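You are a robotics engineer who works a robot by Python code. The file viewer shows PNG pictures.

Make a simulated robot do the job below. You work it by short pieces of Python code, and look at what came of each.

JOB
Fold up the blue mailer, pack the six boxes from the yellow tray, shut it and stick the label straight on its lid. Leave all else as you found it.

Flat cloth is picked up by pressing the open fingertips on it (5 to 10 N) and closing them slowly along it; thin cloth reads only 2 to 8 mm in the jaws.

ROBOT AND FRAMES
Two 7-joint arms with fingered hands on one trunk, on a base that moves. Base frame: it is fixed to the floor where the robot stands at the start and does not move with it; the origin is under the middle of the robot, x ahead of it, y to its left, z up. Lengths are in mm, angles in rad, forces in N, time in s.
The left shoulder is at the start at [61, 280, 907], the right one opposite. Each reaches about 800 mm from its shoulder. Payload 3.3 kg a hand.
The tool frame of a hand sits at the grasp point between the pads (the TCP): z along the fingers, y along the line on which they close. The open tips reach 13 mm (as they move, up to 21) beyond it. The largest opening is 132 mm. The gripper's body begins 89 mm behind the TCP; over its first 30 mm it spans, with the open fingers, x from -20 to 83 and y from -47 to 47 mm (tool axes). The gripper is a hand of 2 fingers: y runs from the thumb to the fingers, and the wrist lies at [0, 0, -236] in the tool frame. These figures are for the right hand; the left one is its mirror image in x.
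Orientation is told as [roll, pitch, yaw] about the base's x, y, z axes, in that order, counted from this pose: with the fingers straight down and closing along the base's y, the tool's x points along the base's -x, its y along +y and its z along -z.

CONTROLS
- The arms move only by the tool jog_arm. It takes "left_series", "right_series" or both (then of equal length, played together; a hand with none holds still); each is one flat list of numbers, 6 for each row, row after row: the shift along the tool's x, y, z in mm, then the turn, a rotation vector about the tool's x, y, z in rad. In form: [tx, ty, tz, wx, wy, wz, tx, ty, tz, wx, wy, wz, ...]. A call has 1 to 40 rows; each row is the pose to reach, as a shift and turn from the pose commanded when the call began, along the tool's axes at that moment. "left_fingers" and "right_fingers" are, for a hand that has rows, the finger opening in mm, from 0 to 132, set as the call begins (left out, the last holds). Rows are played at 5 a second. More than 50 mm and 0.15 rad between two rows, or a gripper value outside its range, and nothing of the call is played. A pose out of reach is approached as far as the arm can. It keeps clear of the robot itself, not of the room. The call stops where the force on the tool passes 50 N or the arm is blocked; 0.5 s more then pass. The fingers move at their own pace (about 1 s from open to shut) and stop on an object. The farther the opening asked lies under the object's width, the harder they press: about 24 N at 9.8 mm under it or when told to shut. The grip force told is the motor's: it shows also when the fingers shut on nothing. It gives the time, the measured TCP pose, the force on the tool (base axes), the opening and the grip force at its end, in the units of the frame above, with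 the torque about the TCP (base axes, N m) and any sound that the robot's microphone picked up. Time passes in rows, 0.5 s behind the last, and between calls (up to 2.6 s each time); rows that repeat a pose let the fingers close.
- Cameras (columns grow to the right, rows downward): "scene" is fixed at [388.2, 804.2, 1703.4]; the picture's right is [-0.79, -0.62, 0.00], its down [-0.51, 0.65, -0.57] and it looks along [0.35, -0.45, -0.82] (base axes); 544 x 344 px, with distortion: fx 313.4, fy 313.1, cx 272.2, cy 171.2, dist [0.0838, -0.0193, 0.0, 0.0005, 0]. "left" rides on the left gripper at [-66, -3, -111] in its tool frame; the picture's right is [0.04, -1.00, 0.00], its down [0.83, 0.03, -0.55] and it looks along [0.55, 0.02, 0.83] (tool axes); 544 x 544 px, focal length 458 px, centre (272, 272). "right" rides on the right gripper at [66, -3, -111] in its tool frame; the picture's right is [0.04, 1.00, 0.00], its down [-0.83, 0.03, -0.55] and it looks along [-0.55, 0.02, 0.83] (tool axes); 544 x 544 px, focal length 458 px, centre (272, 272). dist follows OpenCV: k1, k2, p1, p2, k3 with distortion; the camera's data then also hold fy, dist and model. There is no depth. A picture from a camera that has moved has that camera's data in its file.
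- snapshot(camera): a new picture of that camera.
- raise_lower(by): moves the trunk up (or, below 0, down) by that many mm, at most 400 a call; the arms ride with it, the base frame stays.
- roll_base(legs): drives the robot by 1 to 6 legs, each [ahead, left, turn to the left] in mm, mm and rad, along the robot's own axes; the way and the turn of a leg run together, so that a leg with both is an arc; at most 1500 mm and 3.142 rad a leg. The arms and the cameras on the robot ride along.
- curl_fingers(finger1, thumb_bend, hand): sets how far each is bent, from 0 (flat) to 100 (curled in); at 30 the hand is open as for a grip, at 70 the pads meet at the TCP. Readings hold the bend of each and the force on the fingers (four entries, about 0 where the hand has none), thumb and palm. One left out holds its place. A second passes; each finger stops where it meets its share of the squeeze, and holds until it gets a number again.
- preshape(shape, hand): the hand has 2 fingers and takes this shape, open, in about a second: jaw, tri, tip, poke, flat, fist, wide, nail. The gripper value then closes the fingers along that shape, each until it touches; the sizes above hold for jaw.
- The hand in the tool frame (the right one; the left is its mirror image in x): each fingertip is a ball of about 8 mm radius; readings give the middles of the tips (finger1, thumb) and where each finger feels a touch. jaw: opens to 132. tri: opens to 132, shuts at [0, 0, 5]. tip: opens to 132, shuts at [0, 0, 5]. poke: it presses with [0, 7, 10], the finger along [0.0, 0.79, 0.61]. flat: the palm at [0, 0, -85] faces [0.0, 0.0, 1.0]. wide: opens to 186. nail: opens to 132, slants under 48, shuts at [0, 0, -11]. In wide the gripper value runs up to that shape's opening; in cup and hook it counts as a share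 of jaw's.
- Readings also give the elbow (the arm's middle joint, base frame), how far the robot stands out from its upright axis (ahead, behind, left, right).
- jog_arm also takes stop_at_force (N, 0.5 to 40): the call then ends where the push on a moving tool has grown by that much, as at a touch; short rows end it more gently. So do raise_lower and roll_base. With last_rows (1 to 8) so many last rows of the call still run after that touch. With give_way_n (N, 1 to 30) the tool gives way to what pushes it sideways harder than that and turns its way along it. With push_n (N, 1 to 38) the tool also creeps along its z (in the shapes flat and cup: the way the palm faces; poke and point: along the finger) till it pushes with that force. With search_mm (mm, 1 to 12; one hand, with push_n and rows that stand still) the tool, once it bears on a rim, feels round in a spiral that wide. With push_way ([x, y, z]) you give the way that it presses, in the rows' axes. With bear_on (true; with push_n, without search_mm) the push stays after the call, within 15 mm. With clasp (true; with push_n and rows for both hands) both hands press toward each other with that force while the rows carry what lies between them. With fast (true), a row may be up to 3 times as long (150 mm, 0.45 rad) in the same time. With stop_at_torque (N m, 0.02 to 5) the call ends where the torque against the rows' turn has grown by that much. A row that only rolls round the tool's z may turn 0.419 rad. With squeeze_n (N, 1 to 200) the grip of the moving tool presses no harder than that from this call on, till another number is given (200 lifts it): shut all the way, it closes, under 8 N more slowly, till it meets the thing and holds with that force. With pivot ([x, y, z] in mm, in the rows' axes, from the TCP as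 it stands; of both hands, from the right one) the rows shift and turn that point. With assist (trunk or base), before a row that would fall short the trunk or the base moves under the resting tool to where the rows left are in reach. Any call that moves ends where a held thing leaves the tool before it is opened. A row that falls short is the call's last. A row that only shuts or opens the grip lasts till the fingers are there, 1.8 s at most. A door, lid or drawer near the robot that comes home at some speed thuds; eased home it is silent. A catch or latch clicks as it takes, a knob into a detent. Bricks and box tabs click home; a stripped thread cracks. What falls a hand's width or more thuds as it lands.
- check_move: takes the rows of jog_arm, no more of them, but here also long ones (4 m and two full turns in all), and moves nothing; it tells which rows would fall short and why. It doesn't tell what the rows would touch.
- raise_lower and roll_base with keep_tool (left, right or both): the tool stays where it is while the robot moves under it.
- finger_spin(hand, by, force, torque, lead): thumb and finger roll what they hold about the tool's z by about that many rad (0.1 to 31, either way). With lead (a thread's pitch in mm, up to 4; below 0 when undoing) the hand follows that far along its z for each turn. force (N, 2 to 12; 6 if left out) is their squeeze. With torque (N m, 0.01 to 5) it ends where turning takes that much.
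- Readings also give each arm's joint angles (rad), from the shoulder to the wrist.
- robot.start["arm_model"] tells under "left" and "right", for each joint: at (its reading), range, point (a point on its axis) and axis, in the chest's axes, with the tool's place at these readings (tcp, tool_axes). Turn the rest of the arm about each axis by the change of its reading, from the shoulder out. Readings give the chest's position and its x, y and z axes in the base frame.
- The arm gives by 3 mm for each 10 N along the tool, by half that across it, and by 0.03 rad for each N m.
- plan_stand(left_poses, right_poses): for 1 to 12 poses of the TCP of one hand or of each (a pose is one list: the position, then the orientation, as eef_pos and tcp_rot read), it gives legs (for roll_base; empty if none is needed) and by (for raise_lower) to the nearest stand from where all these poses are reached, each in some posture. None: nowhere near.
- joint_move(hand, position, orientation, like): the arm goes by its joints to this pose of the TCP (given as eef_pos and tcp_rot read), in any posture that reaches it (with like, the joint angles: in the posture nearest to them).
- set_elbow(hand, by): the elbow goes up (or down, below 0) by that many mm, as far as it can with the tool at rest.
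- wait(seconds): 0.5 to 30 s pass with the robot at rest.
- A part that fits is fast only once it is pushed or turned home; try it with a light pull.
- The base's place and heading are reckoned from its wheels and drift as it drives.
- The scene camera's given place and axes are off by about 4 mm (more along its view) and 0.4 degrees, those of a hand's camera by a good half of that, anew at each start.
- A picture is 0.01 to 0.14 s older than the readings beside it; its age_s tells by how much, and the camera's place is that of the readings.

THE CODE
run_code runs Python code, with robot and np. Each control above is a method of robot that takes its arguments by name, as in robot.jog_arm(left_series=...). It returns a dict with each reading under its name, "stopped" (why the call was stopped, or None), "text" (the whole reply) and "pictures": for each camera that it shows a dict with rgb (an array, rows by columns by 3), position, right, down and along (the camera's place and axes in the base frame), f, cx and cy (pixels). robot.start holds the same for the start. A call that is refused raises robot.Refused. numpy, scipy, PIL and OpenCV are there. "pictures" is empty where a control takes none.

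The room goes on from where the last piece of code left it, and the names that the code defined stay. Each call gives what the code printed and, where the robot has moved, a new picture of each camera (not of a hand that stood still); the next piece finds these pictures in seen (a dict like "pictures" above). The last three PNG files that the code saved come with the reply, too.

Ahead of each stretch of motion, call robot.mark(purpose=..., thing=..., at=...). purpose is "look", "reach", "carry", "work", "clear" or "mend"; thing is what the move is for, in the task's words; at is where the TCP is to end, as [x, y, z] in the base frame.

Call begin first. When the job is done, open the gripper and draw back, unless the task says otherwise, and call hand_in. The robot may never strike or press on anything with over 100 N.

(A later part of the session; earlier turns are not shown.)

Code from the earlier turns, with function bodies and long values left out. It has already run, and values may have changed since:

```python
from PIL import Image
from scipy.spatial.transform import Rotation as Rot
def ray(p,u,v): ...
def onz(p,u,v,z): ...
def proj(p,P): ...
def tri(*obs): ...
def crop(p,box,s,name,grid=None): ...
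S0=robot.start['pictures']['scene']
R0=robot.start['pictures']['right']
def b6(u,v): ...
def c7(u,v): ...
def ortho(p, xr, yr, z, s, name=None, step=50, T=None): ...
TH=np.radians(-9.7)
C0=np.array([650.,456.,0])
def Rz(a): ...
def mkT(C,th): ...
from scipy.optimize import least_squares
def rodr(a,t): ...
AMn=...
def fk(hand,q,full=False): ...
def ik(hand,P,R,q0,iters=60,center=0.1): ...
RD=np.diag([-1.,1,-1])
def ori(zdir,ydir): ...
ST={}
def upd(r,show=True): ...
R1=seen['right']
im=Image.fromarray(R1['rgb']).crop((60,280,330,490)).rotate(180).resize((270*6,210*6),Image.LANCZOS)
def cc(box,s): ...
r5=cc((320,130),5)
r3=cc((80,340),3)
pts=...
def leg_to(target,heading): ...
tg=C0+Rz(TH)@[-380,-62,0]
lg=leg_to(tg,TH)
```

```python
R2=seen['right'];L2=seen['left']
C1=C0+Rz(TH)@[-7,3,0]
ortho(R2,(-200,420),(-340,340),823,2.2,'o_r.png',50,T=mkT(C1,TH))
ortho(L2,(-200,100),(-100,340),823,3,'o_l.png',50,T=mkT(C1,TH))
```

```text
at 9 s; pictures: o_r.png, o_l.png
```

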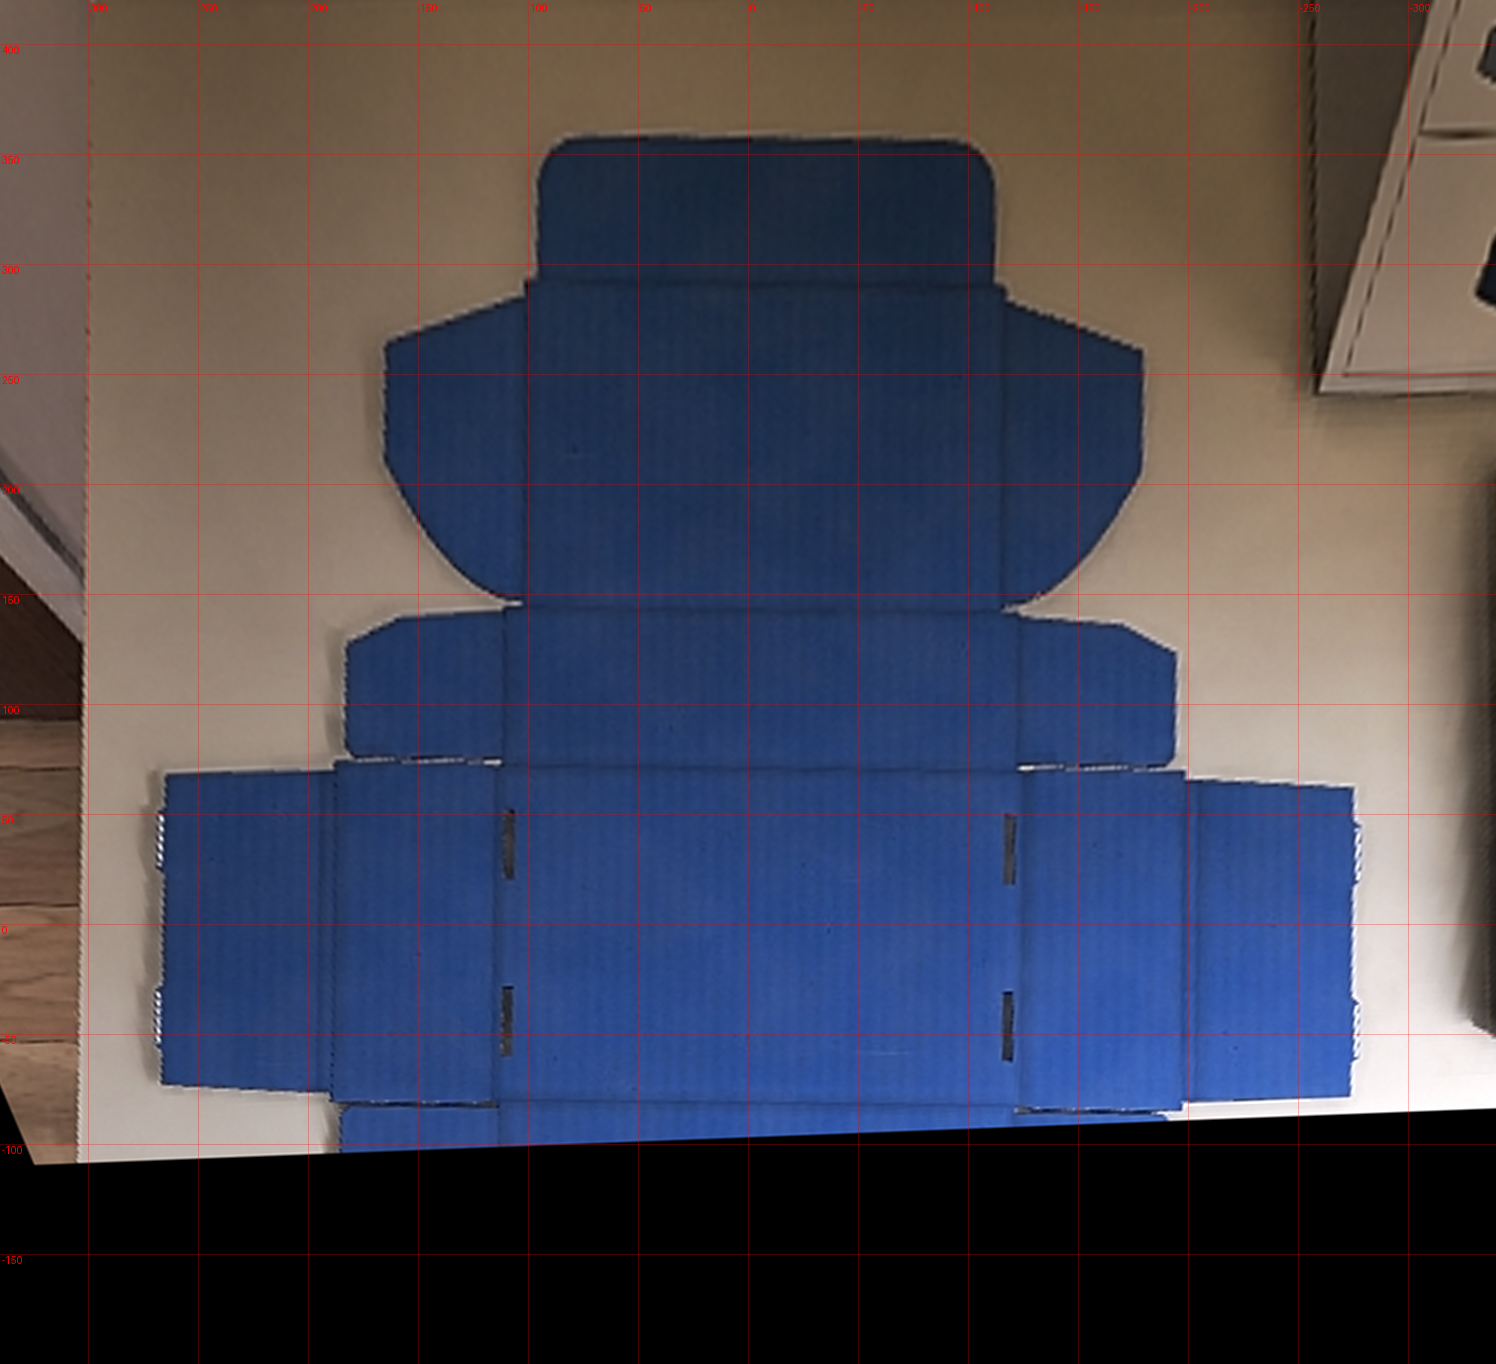

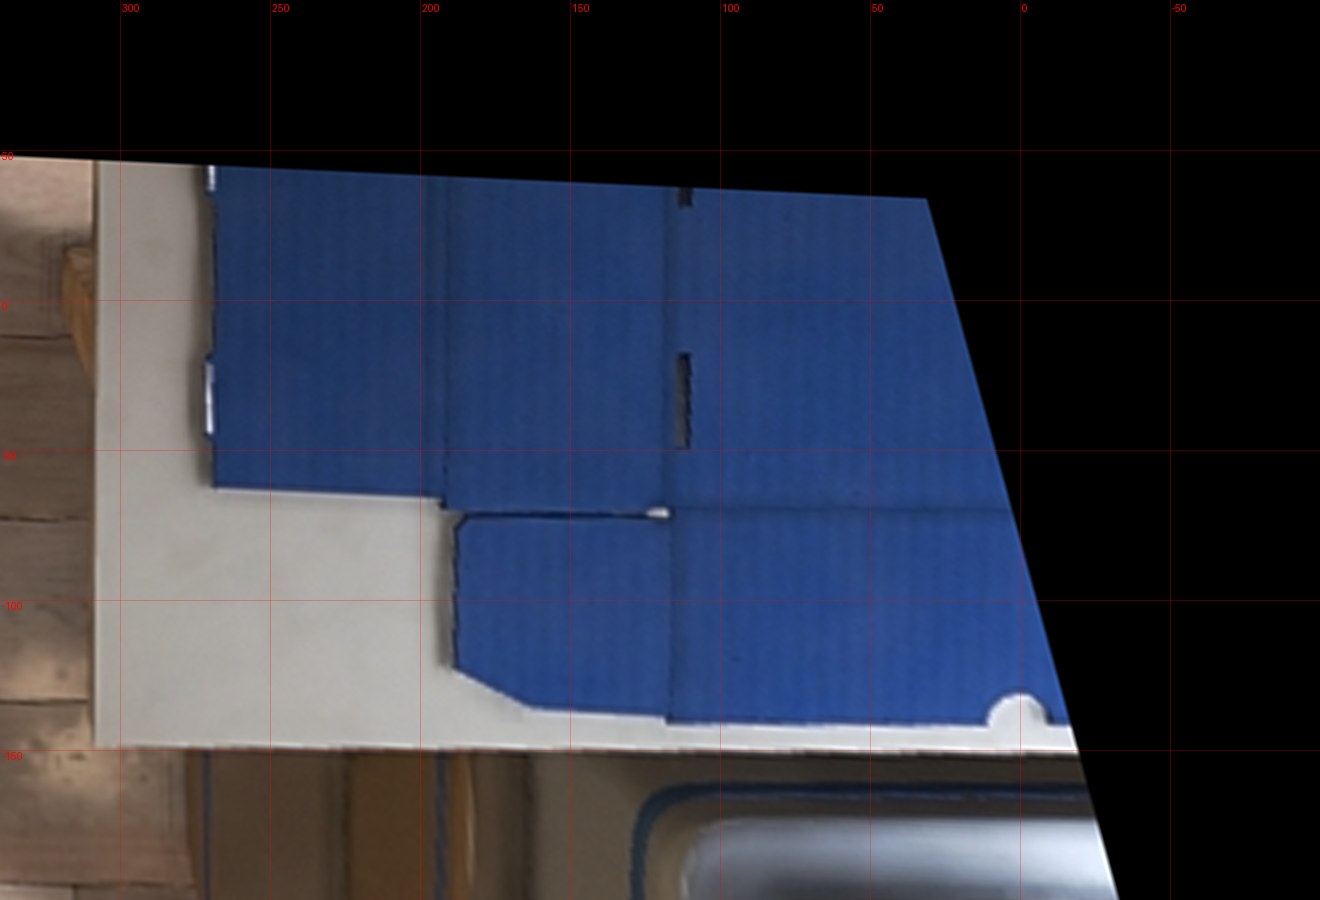

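```python
from scipy.spatial.transform import Slerp
BX=dict(C=C1+Rz(TH)@[0,-3,0],th=TH-0.006,z=820.)   # work frame: origin on the table under the base's middle
def BR(): return Rz(BX['th'])
def BO(): return np.array([BX['C'][0],BX['C'][1],BX['z']])
def W(p): return np.asarray(p,float)@BR().T+BO()
def B(P): return (np.asarray(P,float)-BO())@BR()
def rpy2R(e): return Rot.from_euler('xyz',e).as_matrix()@RD
def R2rpy(R): return Rot.from_matrix(R@RD.T).as_euler('xyz')
def meas(h): return B(ST[h+'_eef_pos']), BR().T@rpy2R(ST[h+'_tcp_rot'])
def chest(dz=0,du=0):
    return np.array(ST['chest position'])+[0,0,dz]+BR()@[du,0,0], np.array(ST['chest axes']).T
print(np.round(np.array(ST['chest axes']),3).tolist())
def chestR():
    A=np.array(ST['chest axes']); return A.T if abs(np.arctan2(A[0,1],A[0,0])-ST['robot x, y, heading'][2])<0.05 and A[0,2]<=0.02 else A
def tochest(p,R,dz=0,du=0):
    c=np.array(ST['chest position'])+[0,0,dz]+BR()@[du,0,0]; A=np.array(ST['chest axes']).T
    return A.T@(W(p)-c), A.T@BR()@R
for h in('left','right'):
    P,Rt=fk(h,ST[h+'_joint angles']); print(h,P,tochest(*meas(h))[0], np.round(Rot.from_matrix(Rt.T@tochest(*meas(h))[1]).as_rotvec(),3).tolist())
rng=np.random.default_rng(0)
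def sols(h,p,R,n=25,dz=0,du=0,show=4):
    P,Rc=tochest(p,R,dz,du); lo,hi=AMn[h]['rng'].T; out=[]
    for i in range(n):
        q,e,er,mg=ik(h,P,Rc,lo+(hi-lo)*(0.15+0.7*rng.random(7)),70)
        if e<1.5 and er<0.01 and not any(np.abs(q-o[1]).max()<0.5 for o in out): out.append((mg,q))
    out.sort(key=lambda o:-o[0])
    for mg,q in out[:show]: print('   mg %.2f'%mg,np.round(q,2).tolist(),'elbow',fk(h,q,True)[2][3])
    if not out: print('   none')
    return [o[1] for o in out]
def sd(a): return np.sin(np.radians(a))
def cd(a): return np.cos(np.radians(a))
def td(a): return np.tan(np.radians(a))
Rhold=ori([0,sd(25),-cd(25)],[-1,0,0])
print('right hold'); sols('right',[0,-50,10],Rhold)
print('right pre'); sols('right',[0,-80,90],Rhold)
for nm,p,R in [('front nail cam out',[-150,60,10],ori([sd(10),0,-1],[-1,0,0])),('front nail cam in',[-150,60,10],ori([sd(10),0,-1],[1,0,0])),('front lean',[-170,80,-10],ori([.3,-.6,-1],[-1,0,0])),('V 30',[155,130,10],ori([0,-sd(30),-cd(30)],[0,-1,0])),('V 55',[155,130,10],ori([0,-sd(55),-cd(55)],[0,-1,0])),('wing 20',[0,280,10],ori([0,-sd(20),-cd(20)],[0,-1,0])),('wing pinch',[0,118,30],ori([0,0,-1],[0,-1,0]))]:
    print(nm); sols('left',p,R)
```

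```text
[[0.985, -0.171, -0.013], [0.171, 0.985, -0.001], [0.013, -0.001, 1.0]]
left [367.8 417.9  81.8] [372.1 416.9  80.2] [0.004, 0.002, -0.0]
right [230.5  53.6 109.9] [233.3  53.6 109.7] [-0.001, 0.005, 0.002]
right hold
   mg 0.53 [1.27, 0.13, -1.78, 1.35, -0.85, -0.08, -0.42] elbow [ 293.5 -291.2  -92.5]
right pre
   mg 0.56 [1.49, 0.26, -1.79, 1.63, -0.9, -0.01, -0.22] elbow [ 303.2 -330.8  -28.1]
   mg 0.00 [0.39, -0.28, -0.49, 1.65, 0.82, -2.01, 2.96] elbow [ 146.  -187.1 -244.5]
front nail cam out
   mg 0.23 [1.45, -0.04, -2.18, 2.17, -1.24, -0.58, 0.63] elbow [302.3 244.7 -49.7]
   mg 0.12 [-0.2, 0.05, -0.55, 2.2, -0.52, -1.89, -2.11] elbow [ -17.1  279.4 -289.9]
front nail cam in
   mg 0.25 [1.46, -0.05, -2.19, 2.17, -1.22, -0.58, -2.51] elbow [302.5 242.2 -46.5]
   mg 0.13 [0.09, 0.33, -1.07, 2.21, 0.26, -1.88, 0.84] elbow [  56.2  351.2 -279.9]
   mg 0.12 [-0.21, 0.03, -0.53, 2.2, -0.57, -1.89, 1.04] elbow [ -20.2  273.4 -289.5]
   mg 0.10 [0.37, 0.4, -1.46, 2.19, 0.77, -1.9, 0.72] elbow [ 120.3  366.6 -258.2]
front lean
   mg 0.27 [-0.26, 0.68, -0.45, 2.25, -0.89, -0.77, -1.34] elbow [ -19.8  451.9 -232.4]
   mg 0.26 [0.08, 0.93, -1.02, 2.26, -0.5, -0.73, -1.25] elbow [  47.6  498.4 -190.1]
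   mg 0.25 [0.5, 0.99, -1.58, 2.26, -0.22, -0.72, -1.18] elbow [ 104.3  507.8 -158.6]
   mg 0.00 [-0.41, -0.4, -0.05, 2.23, 1.36, -1.75, 1.71] elbow [ -63.2  164.  -256.4]
V 30
   mg 0.34 [0.95, -0.06, 0.58, 0.47, -0.1, -1.47, -1.76] elbow [ 267.3  277.9 -149.3]
   mg 0.18 [1.3, 0.14, -2.39, 0.35, -0.36, 1.02, 0.96] elbow [291.  300.2 -97.1]
V 55
   none
wing 20
   mg 0.33 [1.09, 0.97, -1.42, 1.42, -1.14, 0.09, 0.39] elbow [185.1 502.7 -82.4]
   mg 0.21 [1.53, -0.01, 2.23, 1.39, 1.25, 0.01, 1.73] elbow [306.7 298.9 -26.9]
wing pinch
   mg 0.28 [1.49, 0.34, -1.93, 1.61, -1.18, -0.1, 1.26] elbow [297.8 351.5 -31. ]
   mg 0.00 [0.28, -0.07, -0.26, 1.73, 0.0, -2.01, -1.3] elbow [ 122.6  250.2 -270.2]
at 9 s; pictures: none, as the robot has not moved
```

```python
CMD={}
def sync(h): CMD[h]=meas(h)
def brief(r=None):
    for h in('left','right'):
        p,R=meas(h); F=BR().T@np.array(ST[h+'_force'])
        print('%-5s p %s z %s y %s F %s w %.1f g %.1f ff %s'%(h,p,np.round(R[:,2],2).tolist(),np.round(R[:,1],2).tolist(),F,ST[h+'_gripper_width'],ST[h+'_grip_force'],ST[h+'_finger forces']))
        print('      q',np.round(ST[h+'_joint angles'],2).tolist(),'tips',ST[h+'_fingertips'],ST[h+'_shape'],ST[h+'_bend'])
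    if r is not None:
        keys=set(robot.start.keys())
        extra=[l for l in r['text'].split('\n') if l.split(':')[0] not in keys]
        print('t',r['time_s'],'stopped',r['stopped'],extra)
def jmove(h,p,R,like):
    r=robot.joint_move(hand=h,position=W(p).tolist(),orientation=R2rpy(BR()@R).tolist(),like=[float(x) for x in like])
    upd(r,False); CMD[h]=(np.array(p,float),R); brief(r); return r
Rhold=ori([0,sd(30),-cd(30)],[-1,0,0])
qs=sols('right',[20,-70,90],Rhold)
robot.mark(purpose='reach',thing='base of the blue mailer',at=W([20,-40,12]).tolist())
r=jmove('right',[20,-70,90],Rhold,qs[0])
```

```text
mg 0.36 [1.25, 0.28, -1.43, 1.49, -1.1, -0.1, -0.49] elbow [ 290.3 -336.1  -86.5]
   mg 0.01 [0.48, -0.33, -0.43, 1.49, 1.1, -1.99, 2.65] elbow [ 165.  -175.9 -228.6]
left  p [  7.4 354.3 524.4] z [0.0, 0.0, -1.0] y [-0.0, 1.0, 0.0] F [ 0.4 -0.   0.5] w 131.9 g 0.0 ff [0.1, 0.0, 0.0, 0.0, 0.1, 0.1]
      q [2.54, -0.07, 2.48, 0.94, -1.23, 2.0, 2.98] tips [[0.1, 73.9, 5.7], [0.1, -75.2, 4.3]] jaw [30.0, 30.0]
right p [ 20.5 -69.3  90.7] z [-0.0, 0.5, -0.86] y [-1.0, -0.0, 0.0] F [-0.2  0.1  0.1] w 131.8 g 0.0 ff [0.1, 0.1, 0.0, 0.0, 0.0, 0.0]
      q [1.25, 0.29, -1.44, 1.51, -1.09, -0.1, -0.48] tips [[0.6, 74.1, 4.9], [0.9, -73.7, 4.5]] jaw [30.0, 30.0]
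t 12.2 stopped None []
at 12 s; pictures: scene, right
```

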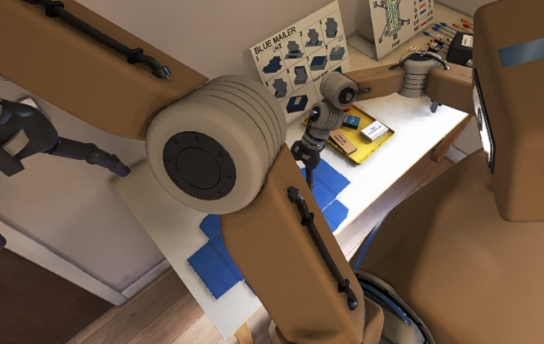

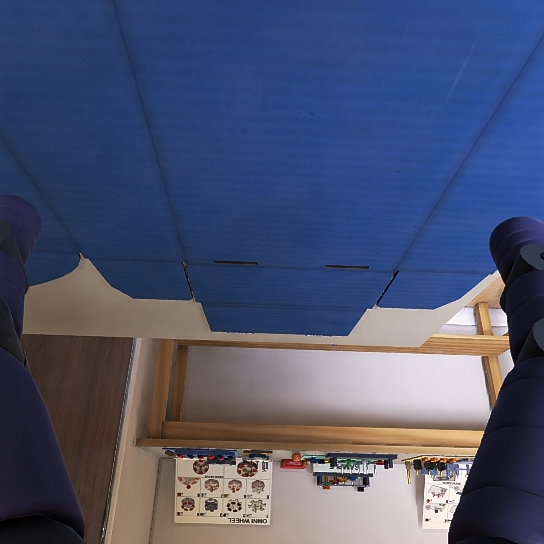

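```python
R3=seen['right']
Rl=ori([sd(5),-sd(10),-1],[-1,0,0])
qs=sols('left',[-140,70,80],Rl)
robot.mark(purpose='reach',thing='front wall of the blue mailer',at=W([-160,70,10]).tolist())
like=[q for q in qs if q[2]<-1.5 and abs(q[6])<1.5][0]
try:
    r=jmove('left',[-140,70,80],Rl,like)
except robot.Refused as e: print('refused',e)
```

```text
mg 0.11 [1.62, 0.32, -2.02, 2.4, -1.1, -0.44, 0.4] elbow [300.7 346.8   3.4]
left  p [-140.5   69.7   81.1] z [0.09, -0.17, -0.98] y [-1.0, -0.02, -0.09] F [-0.1  0.3  0.5] w 131.9 g 0.1 ff [0.0, 0.0, 0.0, 0.0, 0.0, 0.0]
      q [1.6, 0.32, -1.98, 2.42, -1.16, -0.45, 0.44] tips [[0.1, 73.9, 5.7], [0.1, -75.2, 4.3]] jaw [30.0, 30.0]
right p [ 20.2 -69.7  90.6] z [-0.0, 0.5, -0.86] y [-1.0, -0.0, 0.0] F [ 0.8  0.3 -0.3] w 131.8 g 0.0 ff [0.0, 0.0, 0.0, 0.0, 0.1, 0.1]
      q [1.25, 0.29, -1.44, 1.51, -1.1, -0.1, -0.47] tips [[0.6, 74.1, 4.9], [0.9, -73.7, 4.5]] jaw [30.0, 30.0]
t 19.7 stopped None []
at 20 s; pictures: scene, left
```

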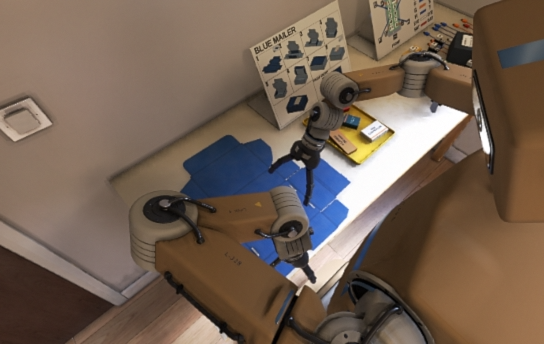

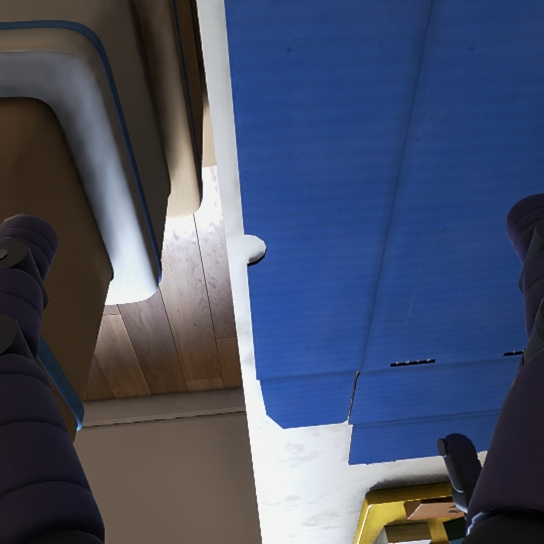

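```python
L3=seen['left']
def gam(im,g=0.6): return Image.fromarray(((np.array(im)/255.)**g*255).astype(np.uint8))
gam(crop(L3,(224,200,504,520),5,'a.png')).save('a.png')
gam(crop(R3,(50,230,520,360),3,'b.png')).save('b.png')
def TB(P): return W(np.c_[P[:,0],P[:,1],P[:,2]])
a=ortho(R3,(-200,200),(-100,320),3,1.8,None,50,T=TB);b=ortho(L3,(-200,200),(-320,120),3,1.8,None,50,T=TB)
Image.fromarray(np.hstack([np.array(a),np.array(b)])).save('c.png')
```

```text
at 20 s; pictures: a.png, b.png, c.png
```

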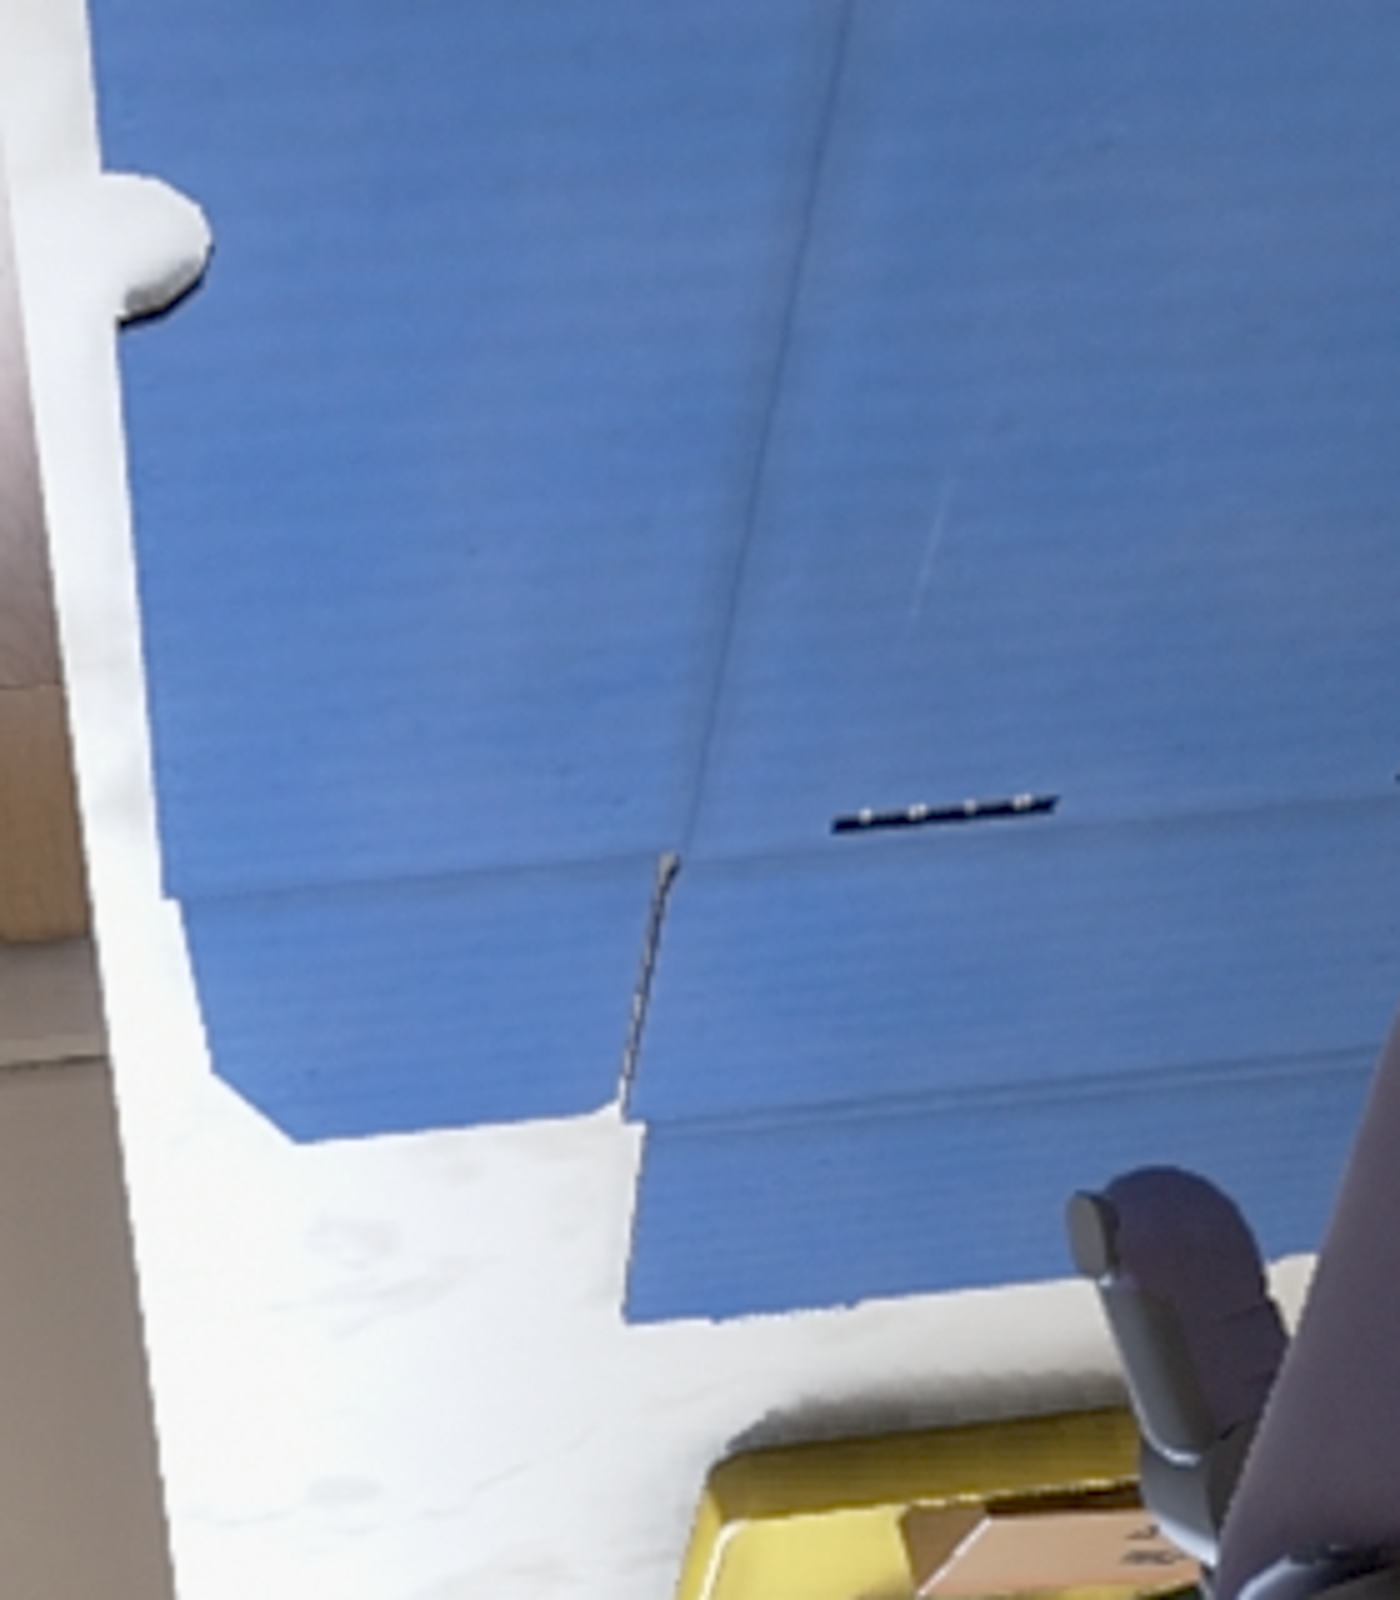

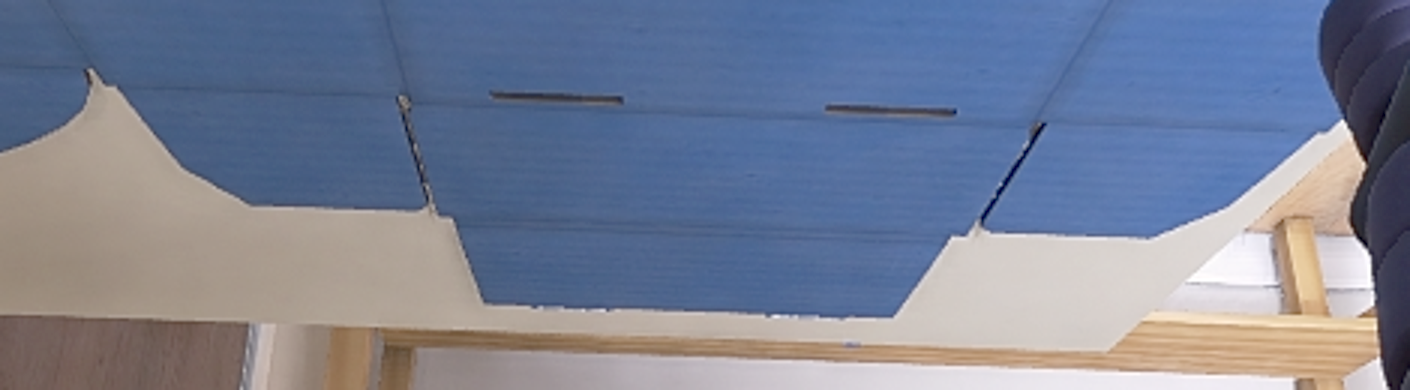

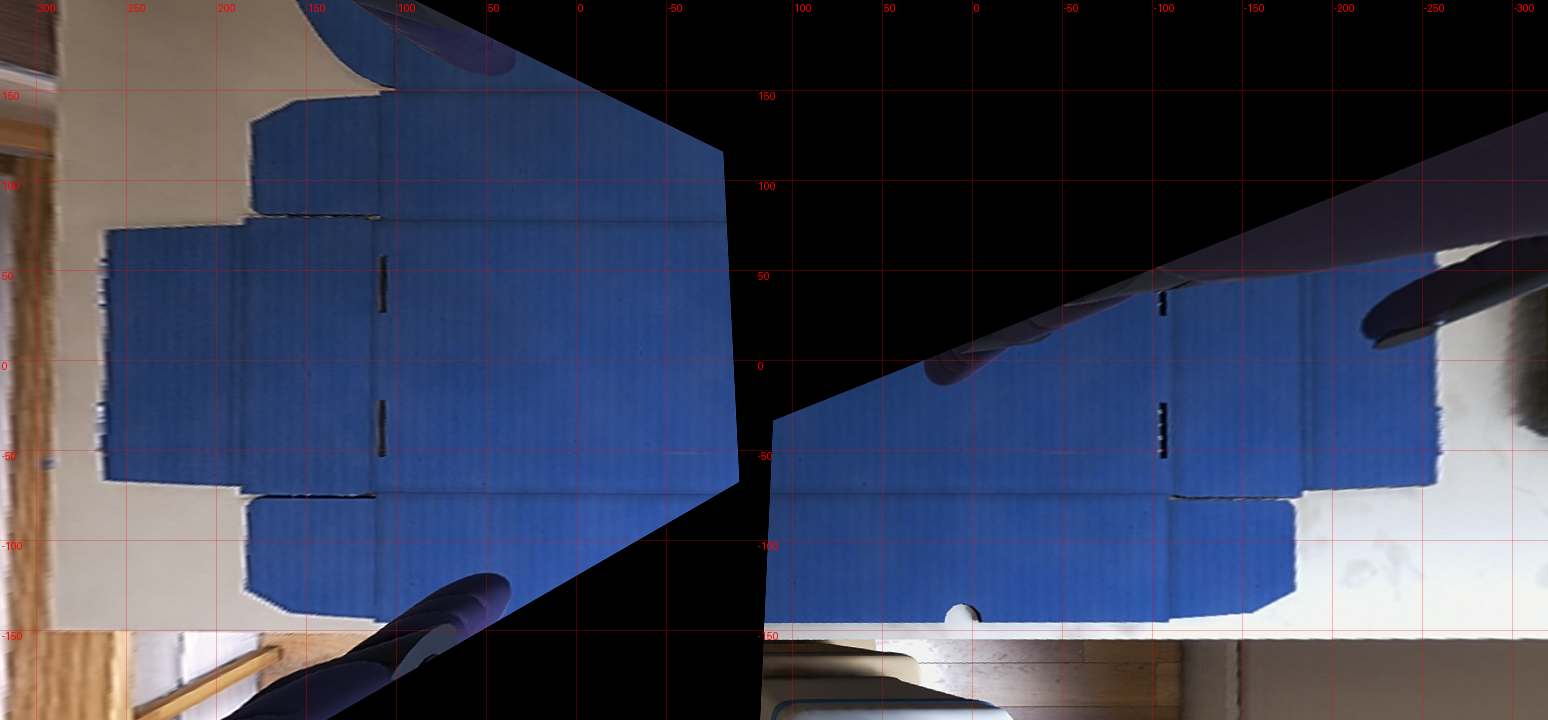

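```python
def densify(h,wps,step=40,rstep=0.13,start=None):
    p0,R0_=start if start is not None else CMD[h]; out=[]
    for w in wps:
        p=np.array(w[0],float); R=R0_ if w[1] is None else w[1]
        st=w[2] if len(w)>2 else step
        rv=Rot.from_matrix(R@R0_.T).as_rotvec()
        n=max(1,int(np.ceil(max(np.linalg.norm(p-p0)/st,np.linalg.norm(rv)/rstep)-1e-6)))
        for i in range(1,n+1): out.append((p0+(p-p0)*i/n,Rot.from_rotvec(rv*i/n).as_matrix()@R0_))
        p0,R0_=p,R
    return out
def torows(h,poses):
    p0,R0_=CMD[h]; s=[]
    for p,R in poses: s+=list(R0_.T@(p-p0))+list(Rot.from_matrix(R0_.T@R).as_rotvec())
    return [float(x) for x in s]
def chk(h,poses,dz=0,du=0,q=None,v=True):
    q=np.array(ST[h+'_joint angles']) if q is None else q; worst=(9,0); bad=[]
    for i,(p,R) in enumerate(poses):
        q,e,er,mg=ik(h,*tochest(p,R,dz,du),q,30,0.05)
        if e>2 or er>0.02: bad.append((i,round(e,1),round(er,2)))
        if mg<worst[0]: worst=(round(mg,2),i)
    if v: print(h,'rows',len(poses),'min margin',worst,'bad',bad,'end q',np.round(q,2).tolist())
    return q,worst,bad
LOG=[]
def go(left=None,right=None,lf=None,rf=None,quiet=False,**kw):
    P={h:x for h,x in(('left',left),('right',right)) if x is not None}
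    n=max(len(x) for x in P.values()); a={}
    for h in P:
        P[h]=list(P[h])+[P[h][-1]]*(n-len(P[h])); a[h+'_series']=torows(h,P[h])
    if lf is not None: a['left_fingers']=lf
    if rf is not None: a['right_fingers']=rf
    if 'down' in kw:
        d=kw.pop('down'); h=list(P)[0]; kw['push_way']=[float(x) for x in CMD[h][1].T@(np.array([0,0,-1.]) if d is True else np.array(d,float))]
    r=robot.jog_arm(**a,**kw); upd(r,False); LOG.append(r)
    for h in P:
        if r['stopped'] or 'push_n' in kw or 'give_way_n' in kw: sync(h)
        else:
            CMD[h]=P[h][-1]
            p,R=meas(h)
            if np.linalg.norm(p-CMD[h][0])>8: print('!!',h,'off target by',p-CMD[h][0])
    if not quiet: brief(r)
    return r
robot.mark(purpose='reach',thing='base of the blue mailer',at=W([20,-40,10]).tolist())
r=go(right=densify('right',[([20,-42,30],Rhold,18),([20,-40,20],Rhold)]),rf=0,squeeze_n=8)
r=go(right=densify('right',[([20,-40,2],Rhold,3)]),stop_at_force=3)
```

```text
left  p [-140.7   70.    80.8] z [0.09, -0.17, -0.98] y [-1.0, -0.02, -0.09] F [ 0.4 -0.  -0.1] w 131.9 g 0.0 ff [0.0, 0.0, 0.0, 0.0, 0.0, 0.0]
      q [1.6, 0.32, -1.98, 2.42, -1.16, -0.45, 0.44] tips [[0.1, 73.9, 5.7], [0.1, -75.2, 4.3]] jaw [30.0, 30.0]
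right p [ 20.3 -40.2  20.5] z [-0.0, 0.5, -0.86] y [-1.0, -0.0, 0.0] F [ 0.4  0.5 -0.3] w 104.6 g 0.1 ff [0.0, 0.0, 0.0, 0.0, 0.1, 0.0]
      q [1.14, 0.16, -1.52, 1.26, -0.95, -0.12, -0.63] tips [[-0.6, 58.6, 6.7], [0.7, -59.7, 4.7]] jaw [40.0, 37.0]
t 21.1 stopped None ["right joints allow a turn about the tool's z of: [4.363, -2.967]"]
left  p [-140.6   70.1   80.7] z [0.09, -0.17, -0.98] y [-1.0, -0.02, -0.09] F [-0.9 -0.2  0. ] w 131.9 g 0.1 ff [0.1, 0.0, 0.1, 0.0, 0.1, 0.0]
      q [1.6, 0.32, -1.98, 2.42, -1.16, -0.45, 0.44] tips [[0.1, 73.9, 5.7], [0.1, -75.2, 4.3]] jaw [30.0, 30.0]
right p [ 20.1 -40.6  18.1] z [-0.0, 0.5, -0.86] y [-1.0, -0.0, 0.0] F [0.2 0.6 0.5] w 83.6 g 0.0 ff [0.3, 0.1, 0.0, 0.0, 0.1, 0.1]
      q [1.14, 0.15, -1.53, 1.25, -0.94, -0.11, -0.64] tips [[0.8, 44.7, 5.1], [-0.2, -61.0, 5.0]] jaw [48.0, 42.0]
t 22.3 stopped stopped in row 3 (right hand): the force on the tool changed by as much as was asked; the commanded pose now lies on the row's line, as far along as the tool got ["right joints allow a turn about the tool's z of: [4.363, -2.967]", "stopped in row 3 (right hand): the force on the tool changed by as much as was asked; the commanded pose now lies on the row's line, as far along as the tool got"]
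at 22 s; pictures: scene, right
```

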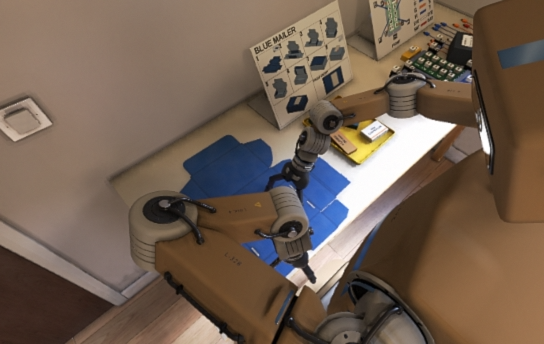

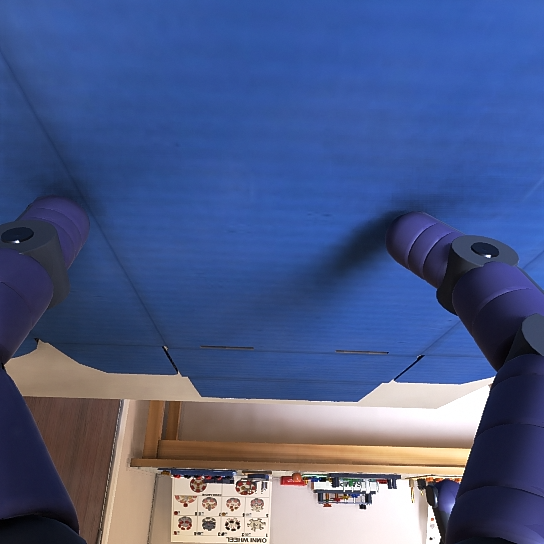

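```python
R4=seen['right']
gam(crop(R4,(20,320,520,420),3,'a.png')).save('a.png')
rb=cc((50,230),3)
for a,b in [((491,95),(201.5,347)),((623,99),(252.5,349)),((826,108),(336.5,351.5)),((956,112),(388,353.5)),((484,303),(205,397)),((894,318),(370,402))]:
    X,e=tri((R3,*rb(*a)),(R4,*b)); print(B(X),e)
ims=[ortho(R4,(-200,200),(-100,320),-2,1.8,None,50,T=TB),ortho(R3,(-200,200),(-100,320),-2,1.8,None,50,T=TB)]
Image.fromarray(np.hstack([np.array(a) for a in ims])).save('c.png')
print(LOG[-1]['text'])
```

```text
[ 57.7 111.7   0.8] [0.8, 0.8]
[ 26.5 109.2   1.9] [0.1, 0.1]
[-23.2 111.1   1.4] [0.5, 0.5]
[-54.2 109.9   1.9] [0.2, 0.2]
[ 71.3 268.6   0.2] [2.0, 2.0]
[-69.3 245.8   6.7] [5.7, 5.7]
time_s: 22.3
left_eef_pos: [516.9, 550.7, 900.7]
left_tcp_rot: [-0.088, 0.174, 1.398]
left_force: [-0.9, 0.0, 0.0]
left_moment: [-0.02, -0.02, 0.03]
left_gripper_width: 131.9
left_grip_force: 0.1
left_shape: jaw
left_bend: [30.0, 30.0]
left_finger forces: [0.1, 0.0, 0.1, 0.0, 0.1, 0.0]
left_fingertips: [[0.1, 73.9, 5.7], [0.1, -75.2, 4.3]]
left_joint angles: [1.597, 0.325, -1.984, 2.419, -1.155, -0.449, 0.438]
left_elbow: [628.2, 748.6, 1263.3]
right_eef_pos: [655.8, 413.7, 838.1]
right_tcp_rot: [0.003, -0.528, 1.397]
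right_force: [0.3, 0.6, 0.5]
right_moment: [-0.02, -0.03, -0.01]
right_gripper_width: 83.6
right_grip_force: 0.0
right_shape: jaw
right_bend: [48.0, 42.0]
right_finger forces: [0.3, 0.1, 0.0, 0.0, 0.1, 0.1]
right_fingertips: [[0.8, 44.7, 5.1], [-0.2, -61.0, 5.0]]
right_joint angles: [1.136, 0.152, -1.529, 1.25, -0.939, -0.113, -0.639]
right_elbow: [497.4, 113.3, 1145.5]
right joints allow a turn about the tool's z of: [4.363, -2.967]
trunk travel left (down, up): [-551.0, 210.0]
robot x, y, heading: [269.6, 456.4, -0.171]
stands out: [467.0, 300.0, 422.0, 358.0]
chest position: [272.5, 455.8, 1269.2]
chest axes: [[0.9852, -0.171, -0.0141], [0.171, 0.9853, -0.0004], [0.014, -0.002, 0.9999]]
stopped in row 3 (right hand): the force on the tool changed by as much as was asked; the commanded pose now lies on the row's line, as far along as the tool got
at 22 s; pictures: a.png, c.png
```

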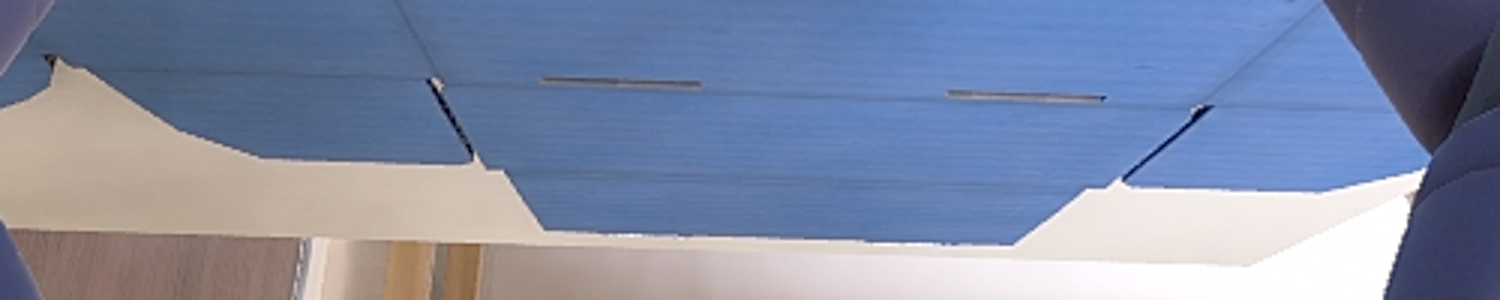

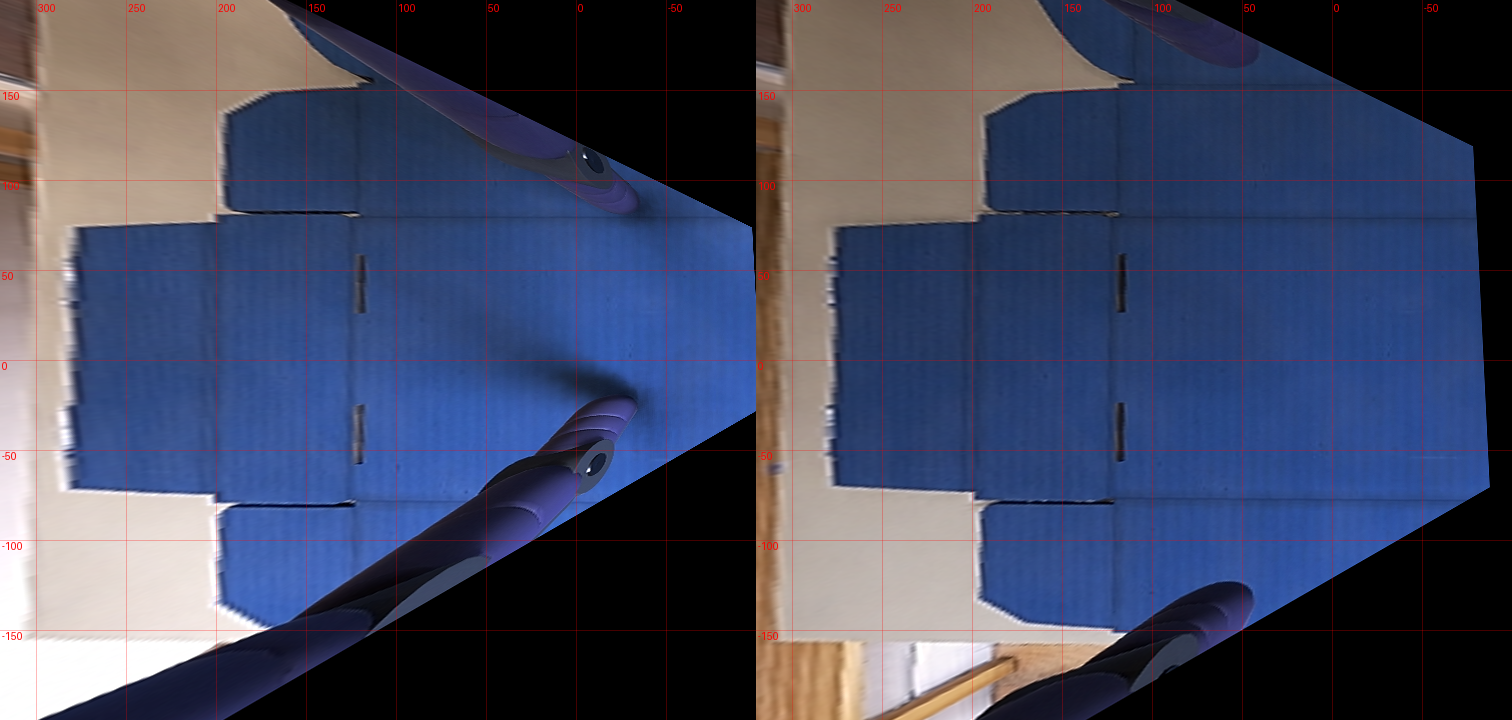

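```python
robot.mark(purpose='work',thing='base of the blue mailer (hold it down)',at=W([20,-40,13]).tolist())
r=go(right=[(np.array([20,-40,24.]),Rhold)]*3+[(np.array([20,-40,21.]),Rhold)],rf=0,squeeze_n=20,quiet=True); print(ST['right_gripper_width'],ST['right_fingertips'])
p=CMD['right'][0]
r=go(right=[(p,Rhold)]*3,push_n=15,down=True,bear_on=True)
print(r['text'])
```

```text
55.4 [[0.7, 18.9, 5.6], [-0.2, -61.0, 5.0]]
left  p [-139.8   69.8   80.4] z [0.09, -0.17, -0.98] y [-1.0, -0.02, -0.09] F [ 0.3 -0.5 -0.5] w 131.9 g 0.0 ff [0.0, 0.1, 0.0, 0.0, 0.0, 0.1]
      q [1.6, 0.33, -1.98, 2.41, -1.15, -0.44, 0.43] tips [[0.1, 73.9, 5.7], [0.1, -75.2, 4.3]] jaw [30.0, 30.0]
right p [ 16.2 -37.7  17.2] z [-0.0, 0.5, -0.86] y [-1.0, -0.0, 0.0] F [-7.3 -2.1 17.9] w 44.3 g 14.6 ff [17.1, 0.1, 0.1, 0.0, 0.0, 0.0]
      q [1.13, 0.15, -1.53, 1.24, -0.94, -0.12, -0.64] tips [[0.4, 7.4, 5.0], [0.9, -60.1, 5.1]] jaw [71.0, 42.0]
t 25.4 stopped None ['left_mean force: [-0.01, -0.13, 0.14]', 'right_mean force: [-4.76, -1.3, 11.49]', 'right_still pressing with: 15', 'right_touch: [[4.6, 5.1, 13.3], -]', "right joints allow a turn about the tool's z of: [4.363, -2.967]"]
time_s: 25.4
left_eef_pos: [517.6, 550.3, 900.4]
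left_tcp_rot: [-0.088, 0.174, 1.398]
left_force: [0.2, -0.5, -0.5]
left_mean force: [-0.01, -0.13, 0.14]
left_moment: [0.02, 0.0, 0.0]
left_gripper_width: 131.9
left_grip_force: 0.0
left_shape: jaw
left_bend: [30.0, 30.0]
left_finger forces: [0.0, 0.1, 0.0, 0.0, 0.0, 0.1]
left_fingertips: [[0.1, 73.9, 5.7], [0.1, -75.2, 4.3]]
left_joint angles: [1.595, 0.328, -1.984, 2.41, -1.152, -0.443, 0.426]
left_elbow: [631.1, 748.7, 1262.0]
right_eef_pos: [652.5, 417.2, 837.2]
right_tcp_rot: [0.004, -0.527, 1.395]
right_force: [-7.6, -0.8, 17.9]
right_mean force: [-4.76, -1.3, 11.49]
right_still pressing with: 15
right_moment: [0.06, 0.18, 0.05]
right_gripper_width: 44.3
right_grip_force: 14.6
right_shape: jaw
right_bend: [71.0, 42.0]
right_finger forces: [17.1, 0.1, 0.1, 0.0, 0.0, 0.0]
right_fingertips: [[0.4, 7.4, 5.0], [0.9, -60.1, 5.1]]
right_touch: [[4.6, 5.1, 13.3], -]
right_joint angles: [1.133, 0.147, -1.529, 1.243, -0.935, -0.115, -0.639]
right_elbow: [498.4, 117.7, 1143.9]
right joints allow a turn about the tool's z of: [4.363, -2.967]
trunk travel left (down, up): [-551.0, 210.0]
robot x, y, heading: [269.5, 456.4, -0.171]
stands out: [465.0, 300.0, 422.0, 358.0]
chest position: [270.4, 455.6, 1269.0]
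chest axes: [[0.9852, -0.171, -0.0122], [0.171, 0.9853, 0.0], [0.012, -0.0021, 0.9999]]
at 25 s; pictures: scene, right
```

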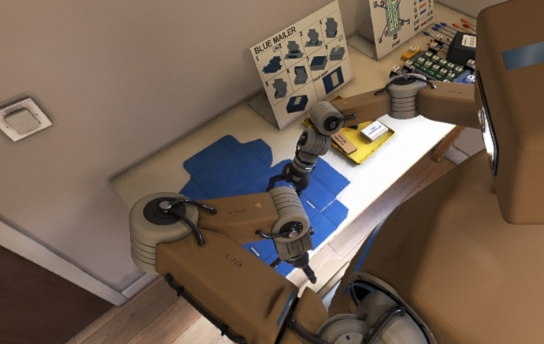

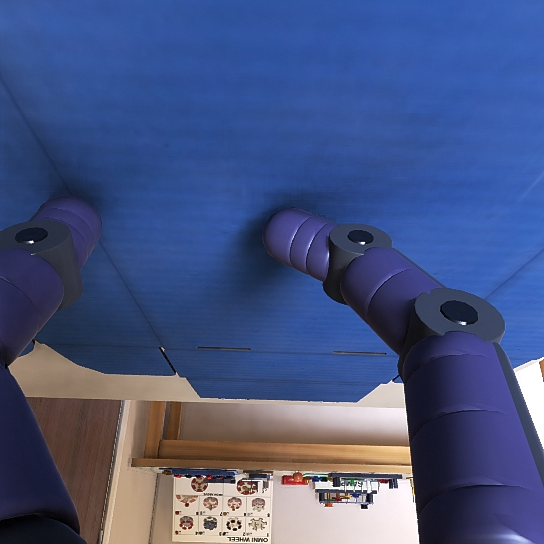

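```python
R5=seen['right']
def o2px(p,T,xr,yr,z,s,c,r): return proj(p,T(np.array([[xr[1]-r/s,yr[1]-c/s,z]])))[0]
T1=mkT(C1,TH)
obs=[]
def add(p,cam,T,xr,yr,z,s,d,c0=0):
    for k,(c,r) in d.items(): obs.append((p,cam,k,o2px(p,T,xr,yr,z,s,c-c0,r)))
add(R2,'right',T1,(-200,420),(-340,340),823,2.2,{('slot',1,1):(509,844),('slot',-1,1):(506.5,1021),('slot',1,-1):(1010,849),('slot',-1,-1):(1007.5,1026),('wing',1,1):(165,774),('wing',-1,1):(161,1083),('wing',1,-1):(1354,788),('wing',-1,-1):(1351,1095),('ear1',1,1):(346,645),('ear2',1,1):(398,619),('ear1',1,-1):(1177,653),('ear2',1,-1):(1126,625),('dust',1,1):(385,345),('dust',1,-1):(1143,351),('lidc',1,1):(525,280),('lidc',1,-1):(1005,286),('ow',1,1):(334,761),('ow',-1,1):(330,1100),('ow',1,-1):(1185,771),('ow',-1,-1):(1182,1110),('bc',1,1):(497,765),('bc',-1,1):(493,1101),('bc',1,-1):(1023,770),('bc',-1,-1):(1019,1107)})
add(L2,'left',T1,(-200,100),(-100,340),823,3,{('slot',-1,1):(683,400),('wing',-1,1):(212,488),('ear1',-1,1):(453,668),('ear2',-1,1):(529,707),('notch',-1,0):(1017,694),('fw',-1,1):(667,724),('ow',-1,1):(441,508)})
add(R3,'right',TB,(-200,200),(-100,320),3,1.8,{('slot',1,1):(382.5,284),('slot',-1,1):(381.5,428),('wing',1,1):(106,230),('wing',-1,1):(104,480),('ear1',1,1):(250,122),('ear2',1,1):(292,101),('ear1',-1,1):(246,591),('ear2',-1,1):(290,613)})
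add(L3,'left',TB,(-200,200),(-320,120),3,1.8,{('slot',-1,-1):(1162.5,430),('wing',-1,-1):(1436,484),('ear1',-1,-1):(1295,590),('ear2',-1,-1):(1252,613),('notch',-1,0):(963,603),('fw',-1,-1):(1169,622),('ow',-1,-1):(1302,497)},756)
add(R4,'right',TB,(-200,200),(-100,320),-2,1.8,{('slot',1,1):(360,283.5),('slot',-1,1):(358.5,434),('wing',1,1):(74,227),('wing',-1,1):(68,489),('ear1',1,1):(224,114),('ear2',1,1):(272,92),('ear1',-1,1):(219,603)})
names=sorted({o[2][0] for o in obs}); init=dict(slot=(41,114),wing=(70,271),ear1=(128,189),ear2=(139,165),dust=(265,172),lidc=(295,109),ow=(77,194),bc=(76,119),notch=(137,0),fw=(147,117))
pics=[R2,L2,R3,L3,R4]
def corr(p,m):
    A=np.stack([p['right'],p['down'],p['along']],1); A=Rot.from_matrix(A).as_matrix(); q=dict(p)
    q['position']=np.array(p['position'])+A@m[:3]; A=A@Rot.from_rotvec(m[3:6]).as_matrix()
    q['right'],q['down'],q['along']=A.T; return q
def resid(x):
    m={'right':x[0:6],'left':x[6:12]}; du,dv,dt=x[12:15]; sh=dict(zip(names,x[15:15+2*len(names)].reshape(-1,2))); pp=x[15+2*len(names):].reshape(-1,6)
    cp={id(p):corr(p,m['left' if p in (L2,) and False else ('left' if (p is L2 or p is L3) else 'right')]+pp[i]) for i,p in enumerate(pics)} if False else {id(p):corr(p,m['left' if (p is L2 or p is L3) else 'right']+pp[i]) for i,p in enumerate(pics)}
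    out=[]
    for p,cam,(k,su,sv),px in obs:
        P=Rz(dt)@[su*sh[k][0],sv*sh[k][1],3.5]+[du,dv,0]
        out+=list((proj(cp[id(p)],W(P))[0]-px)/0.6)
    sg=np.array([2,2,2,.004,.004,.004]); out+=list(x[0:6]/sg)+list(x[6:12]/sg)+list((pp/np.array([.6,.6,.6,.003,.003,.003])).ravel())+[sh['notch'][1]]
    return np.array(out)
x0=np.r_[np.zeros(15),np.array([init[k] for k in names]).ravel(),np.zeros(6*len(pics))]
s=least_squares(resid,x0,x_scale='jac'); x=s.x
print('rms',np.sqrt(np.mean(s.fun**2))); print('right',np.round(x[:6],4).tolist(),'\nleft',np.round(x[6:12],4).tolist(),'\npose',np.round(x[12:15],4).tolist())
print({k:np.round(v,1).tolist() for k,v in zip(names,x[15:15+2*len(names)].reshape(-1,2))})
print(np.round(x[15+2*len(names):].reshape(-1,6),4).tolist())
MT={'right':x[:6].copy(),'left':x[6:12].copy()}
def cam(h,p=None): return corr(seen[h] if p is None else p,MT[h])
# finger joints from the picture
def toolpt(p,h,u,v,xplane):
    o,d=ray(p,u,v); P=np.array(ST[h+'_eef_pos']);R=rpy2R(ST[h+'_tcp_rot']); o=R.T@(o-P);d=R.T@d
    return o+d*(xplane-o[0])/d[0]
c=cam('right')
print('DIP',toolpt(c,'right',361,236,9),'PIP',toolpt(c,'right',459,313,10),'tip',toolpt(c,'right',293,236,0.4),'thumb DIP',toolpt(c,'right',31,236,9))
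```

```text
rms 0.42724113012061915
right [-0.1253, 2.1552, 2.4496, -0.0035, -0.0, -0.0018] 
left [-0.8189, 3.0151, -0.4394, -0.0029, 0.001, 0.0018] 
pose [1.7273, -0.795, -0.0024]
{'bc': [76.7, 119.6], 'dust': [268.1, 172.7], 'ear1': [130.9, 189.2], 'ear2': [143.3, 164.9], 'fw': [148.7, 117.5], 'lidc': [297.9, 109.4], 'notch': [138.0, 0.0], 'ow': [77.3, 193.7], 'slot': [40.1, 113.8], 'wing': [70.2, 270.5]}
[[0.0766, 0.1088, -0.0359, -0.0019, 0.0015, -0.0], [0.1059, -0.0527, -0.0546, 0.0009, 0.0019, 0.0008], [0.0782, -0.1871, 0.0694, 0.0009, -0.0005, 0.0001], [-0.1796, 0.324, 0.0151, -0.0025, -0.0014, 0.0002], [-0.166, 0.2723, 0.187, -0.001, -0.001, -0.0011]]
DIP [ 9.  17.9 -8.2] PIP [ 10.   32.5 -40. ] tip [0.4 1.4 5.7] thumb DIP [  9.  -63.4 -15.1]
at 25 s; pictures: none, as the robot has not moved
```

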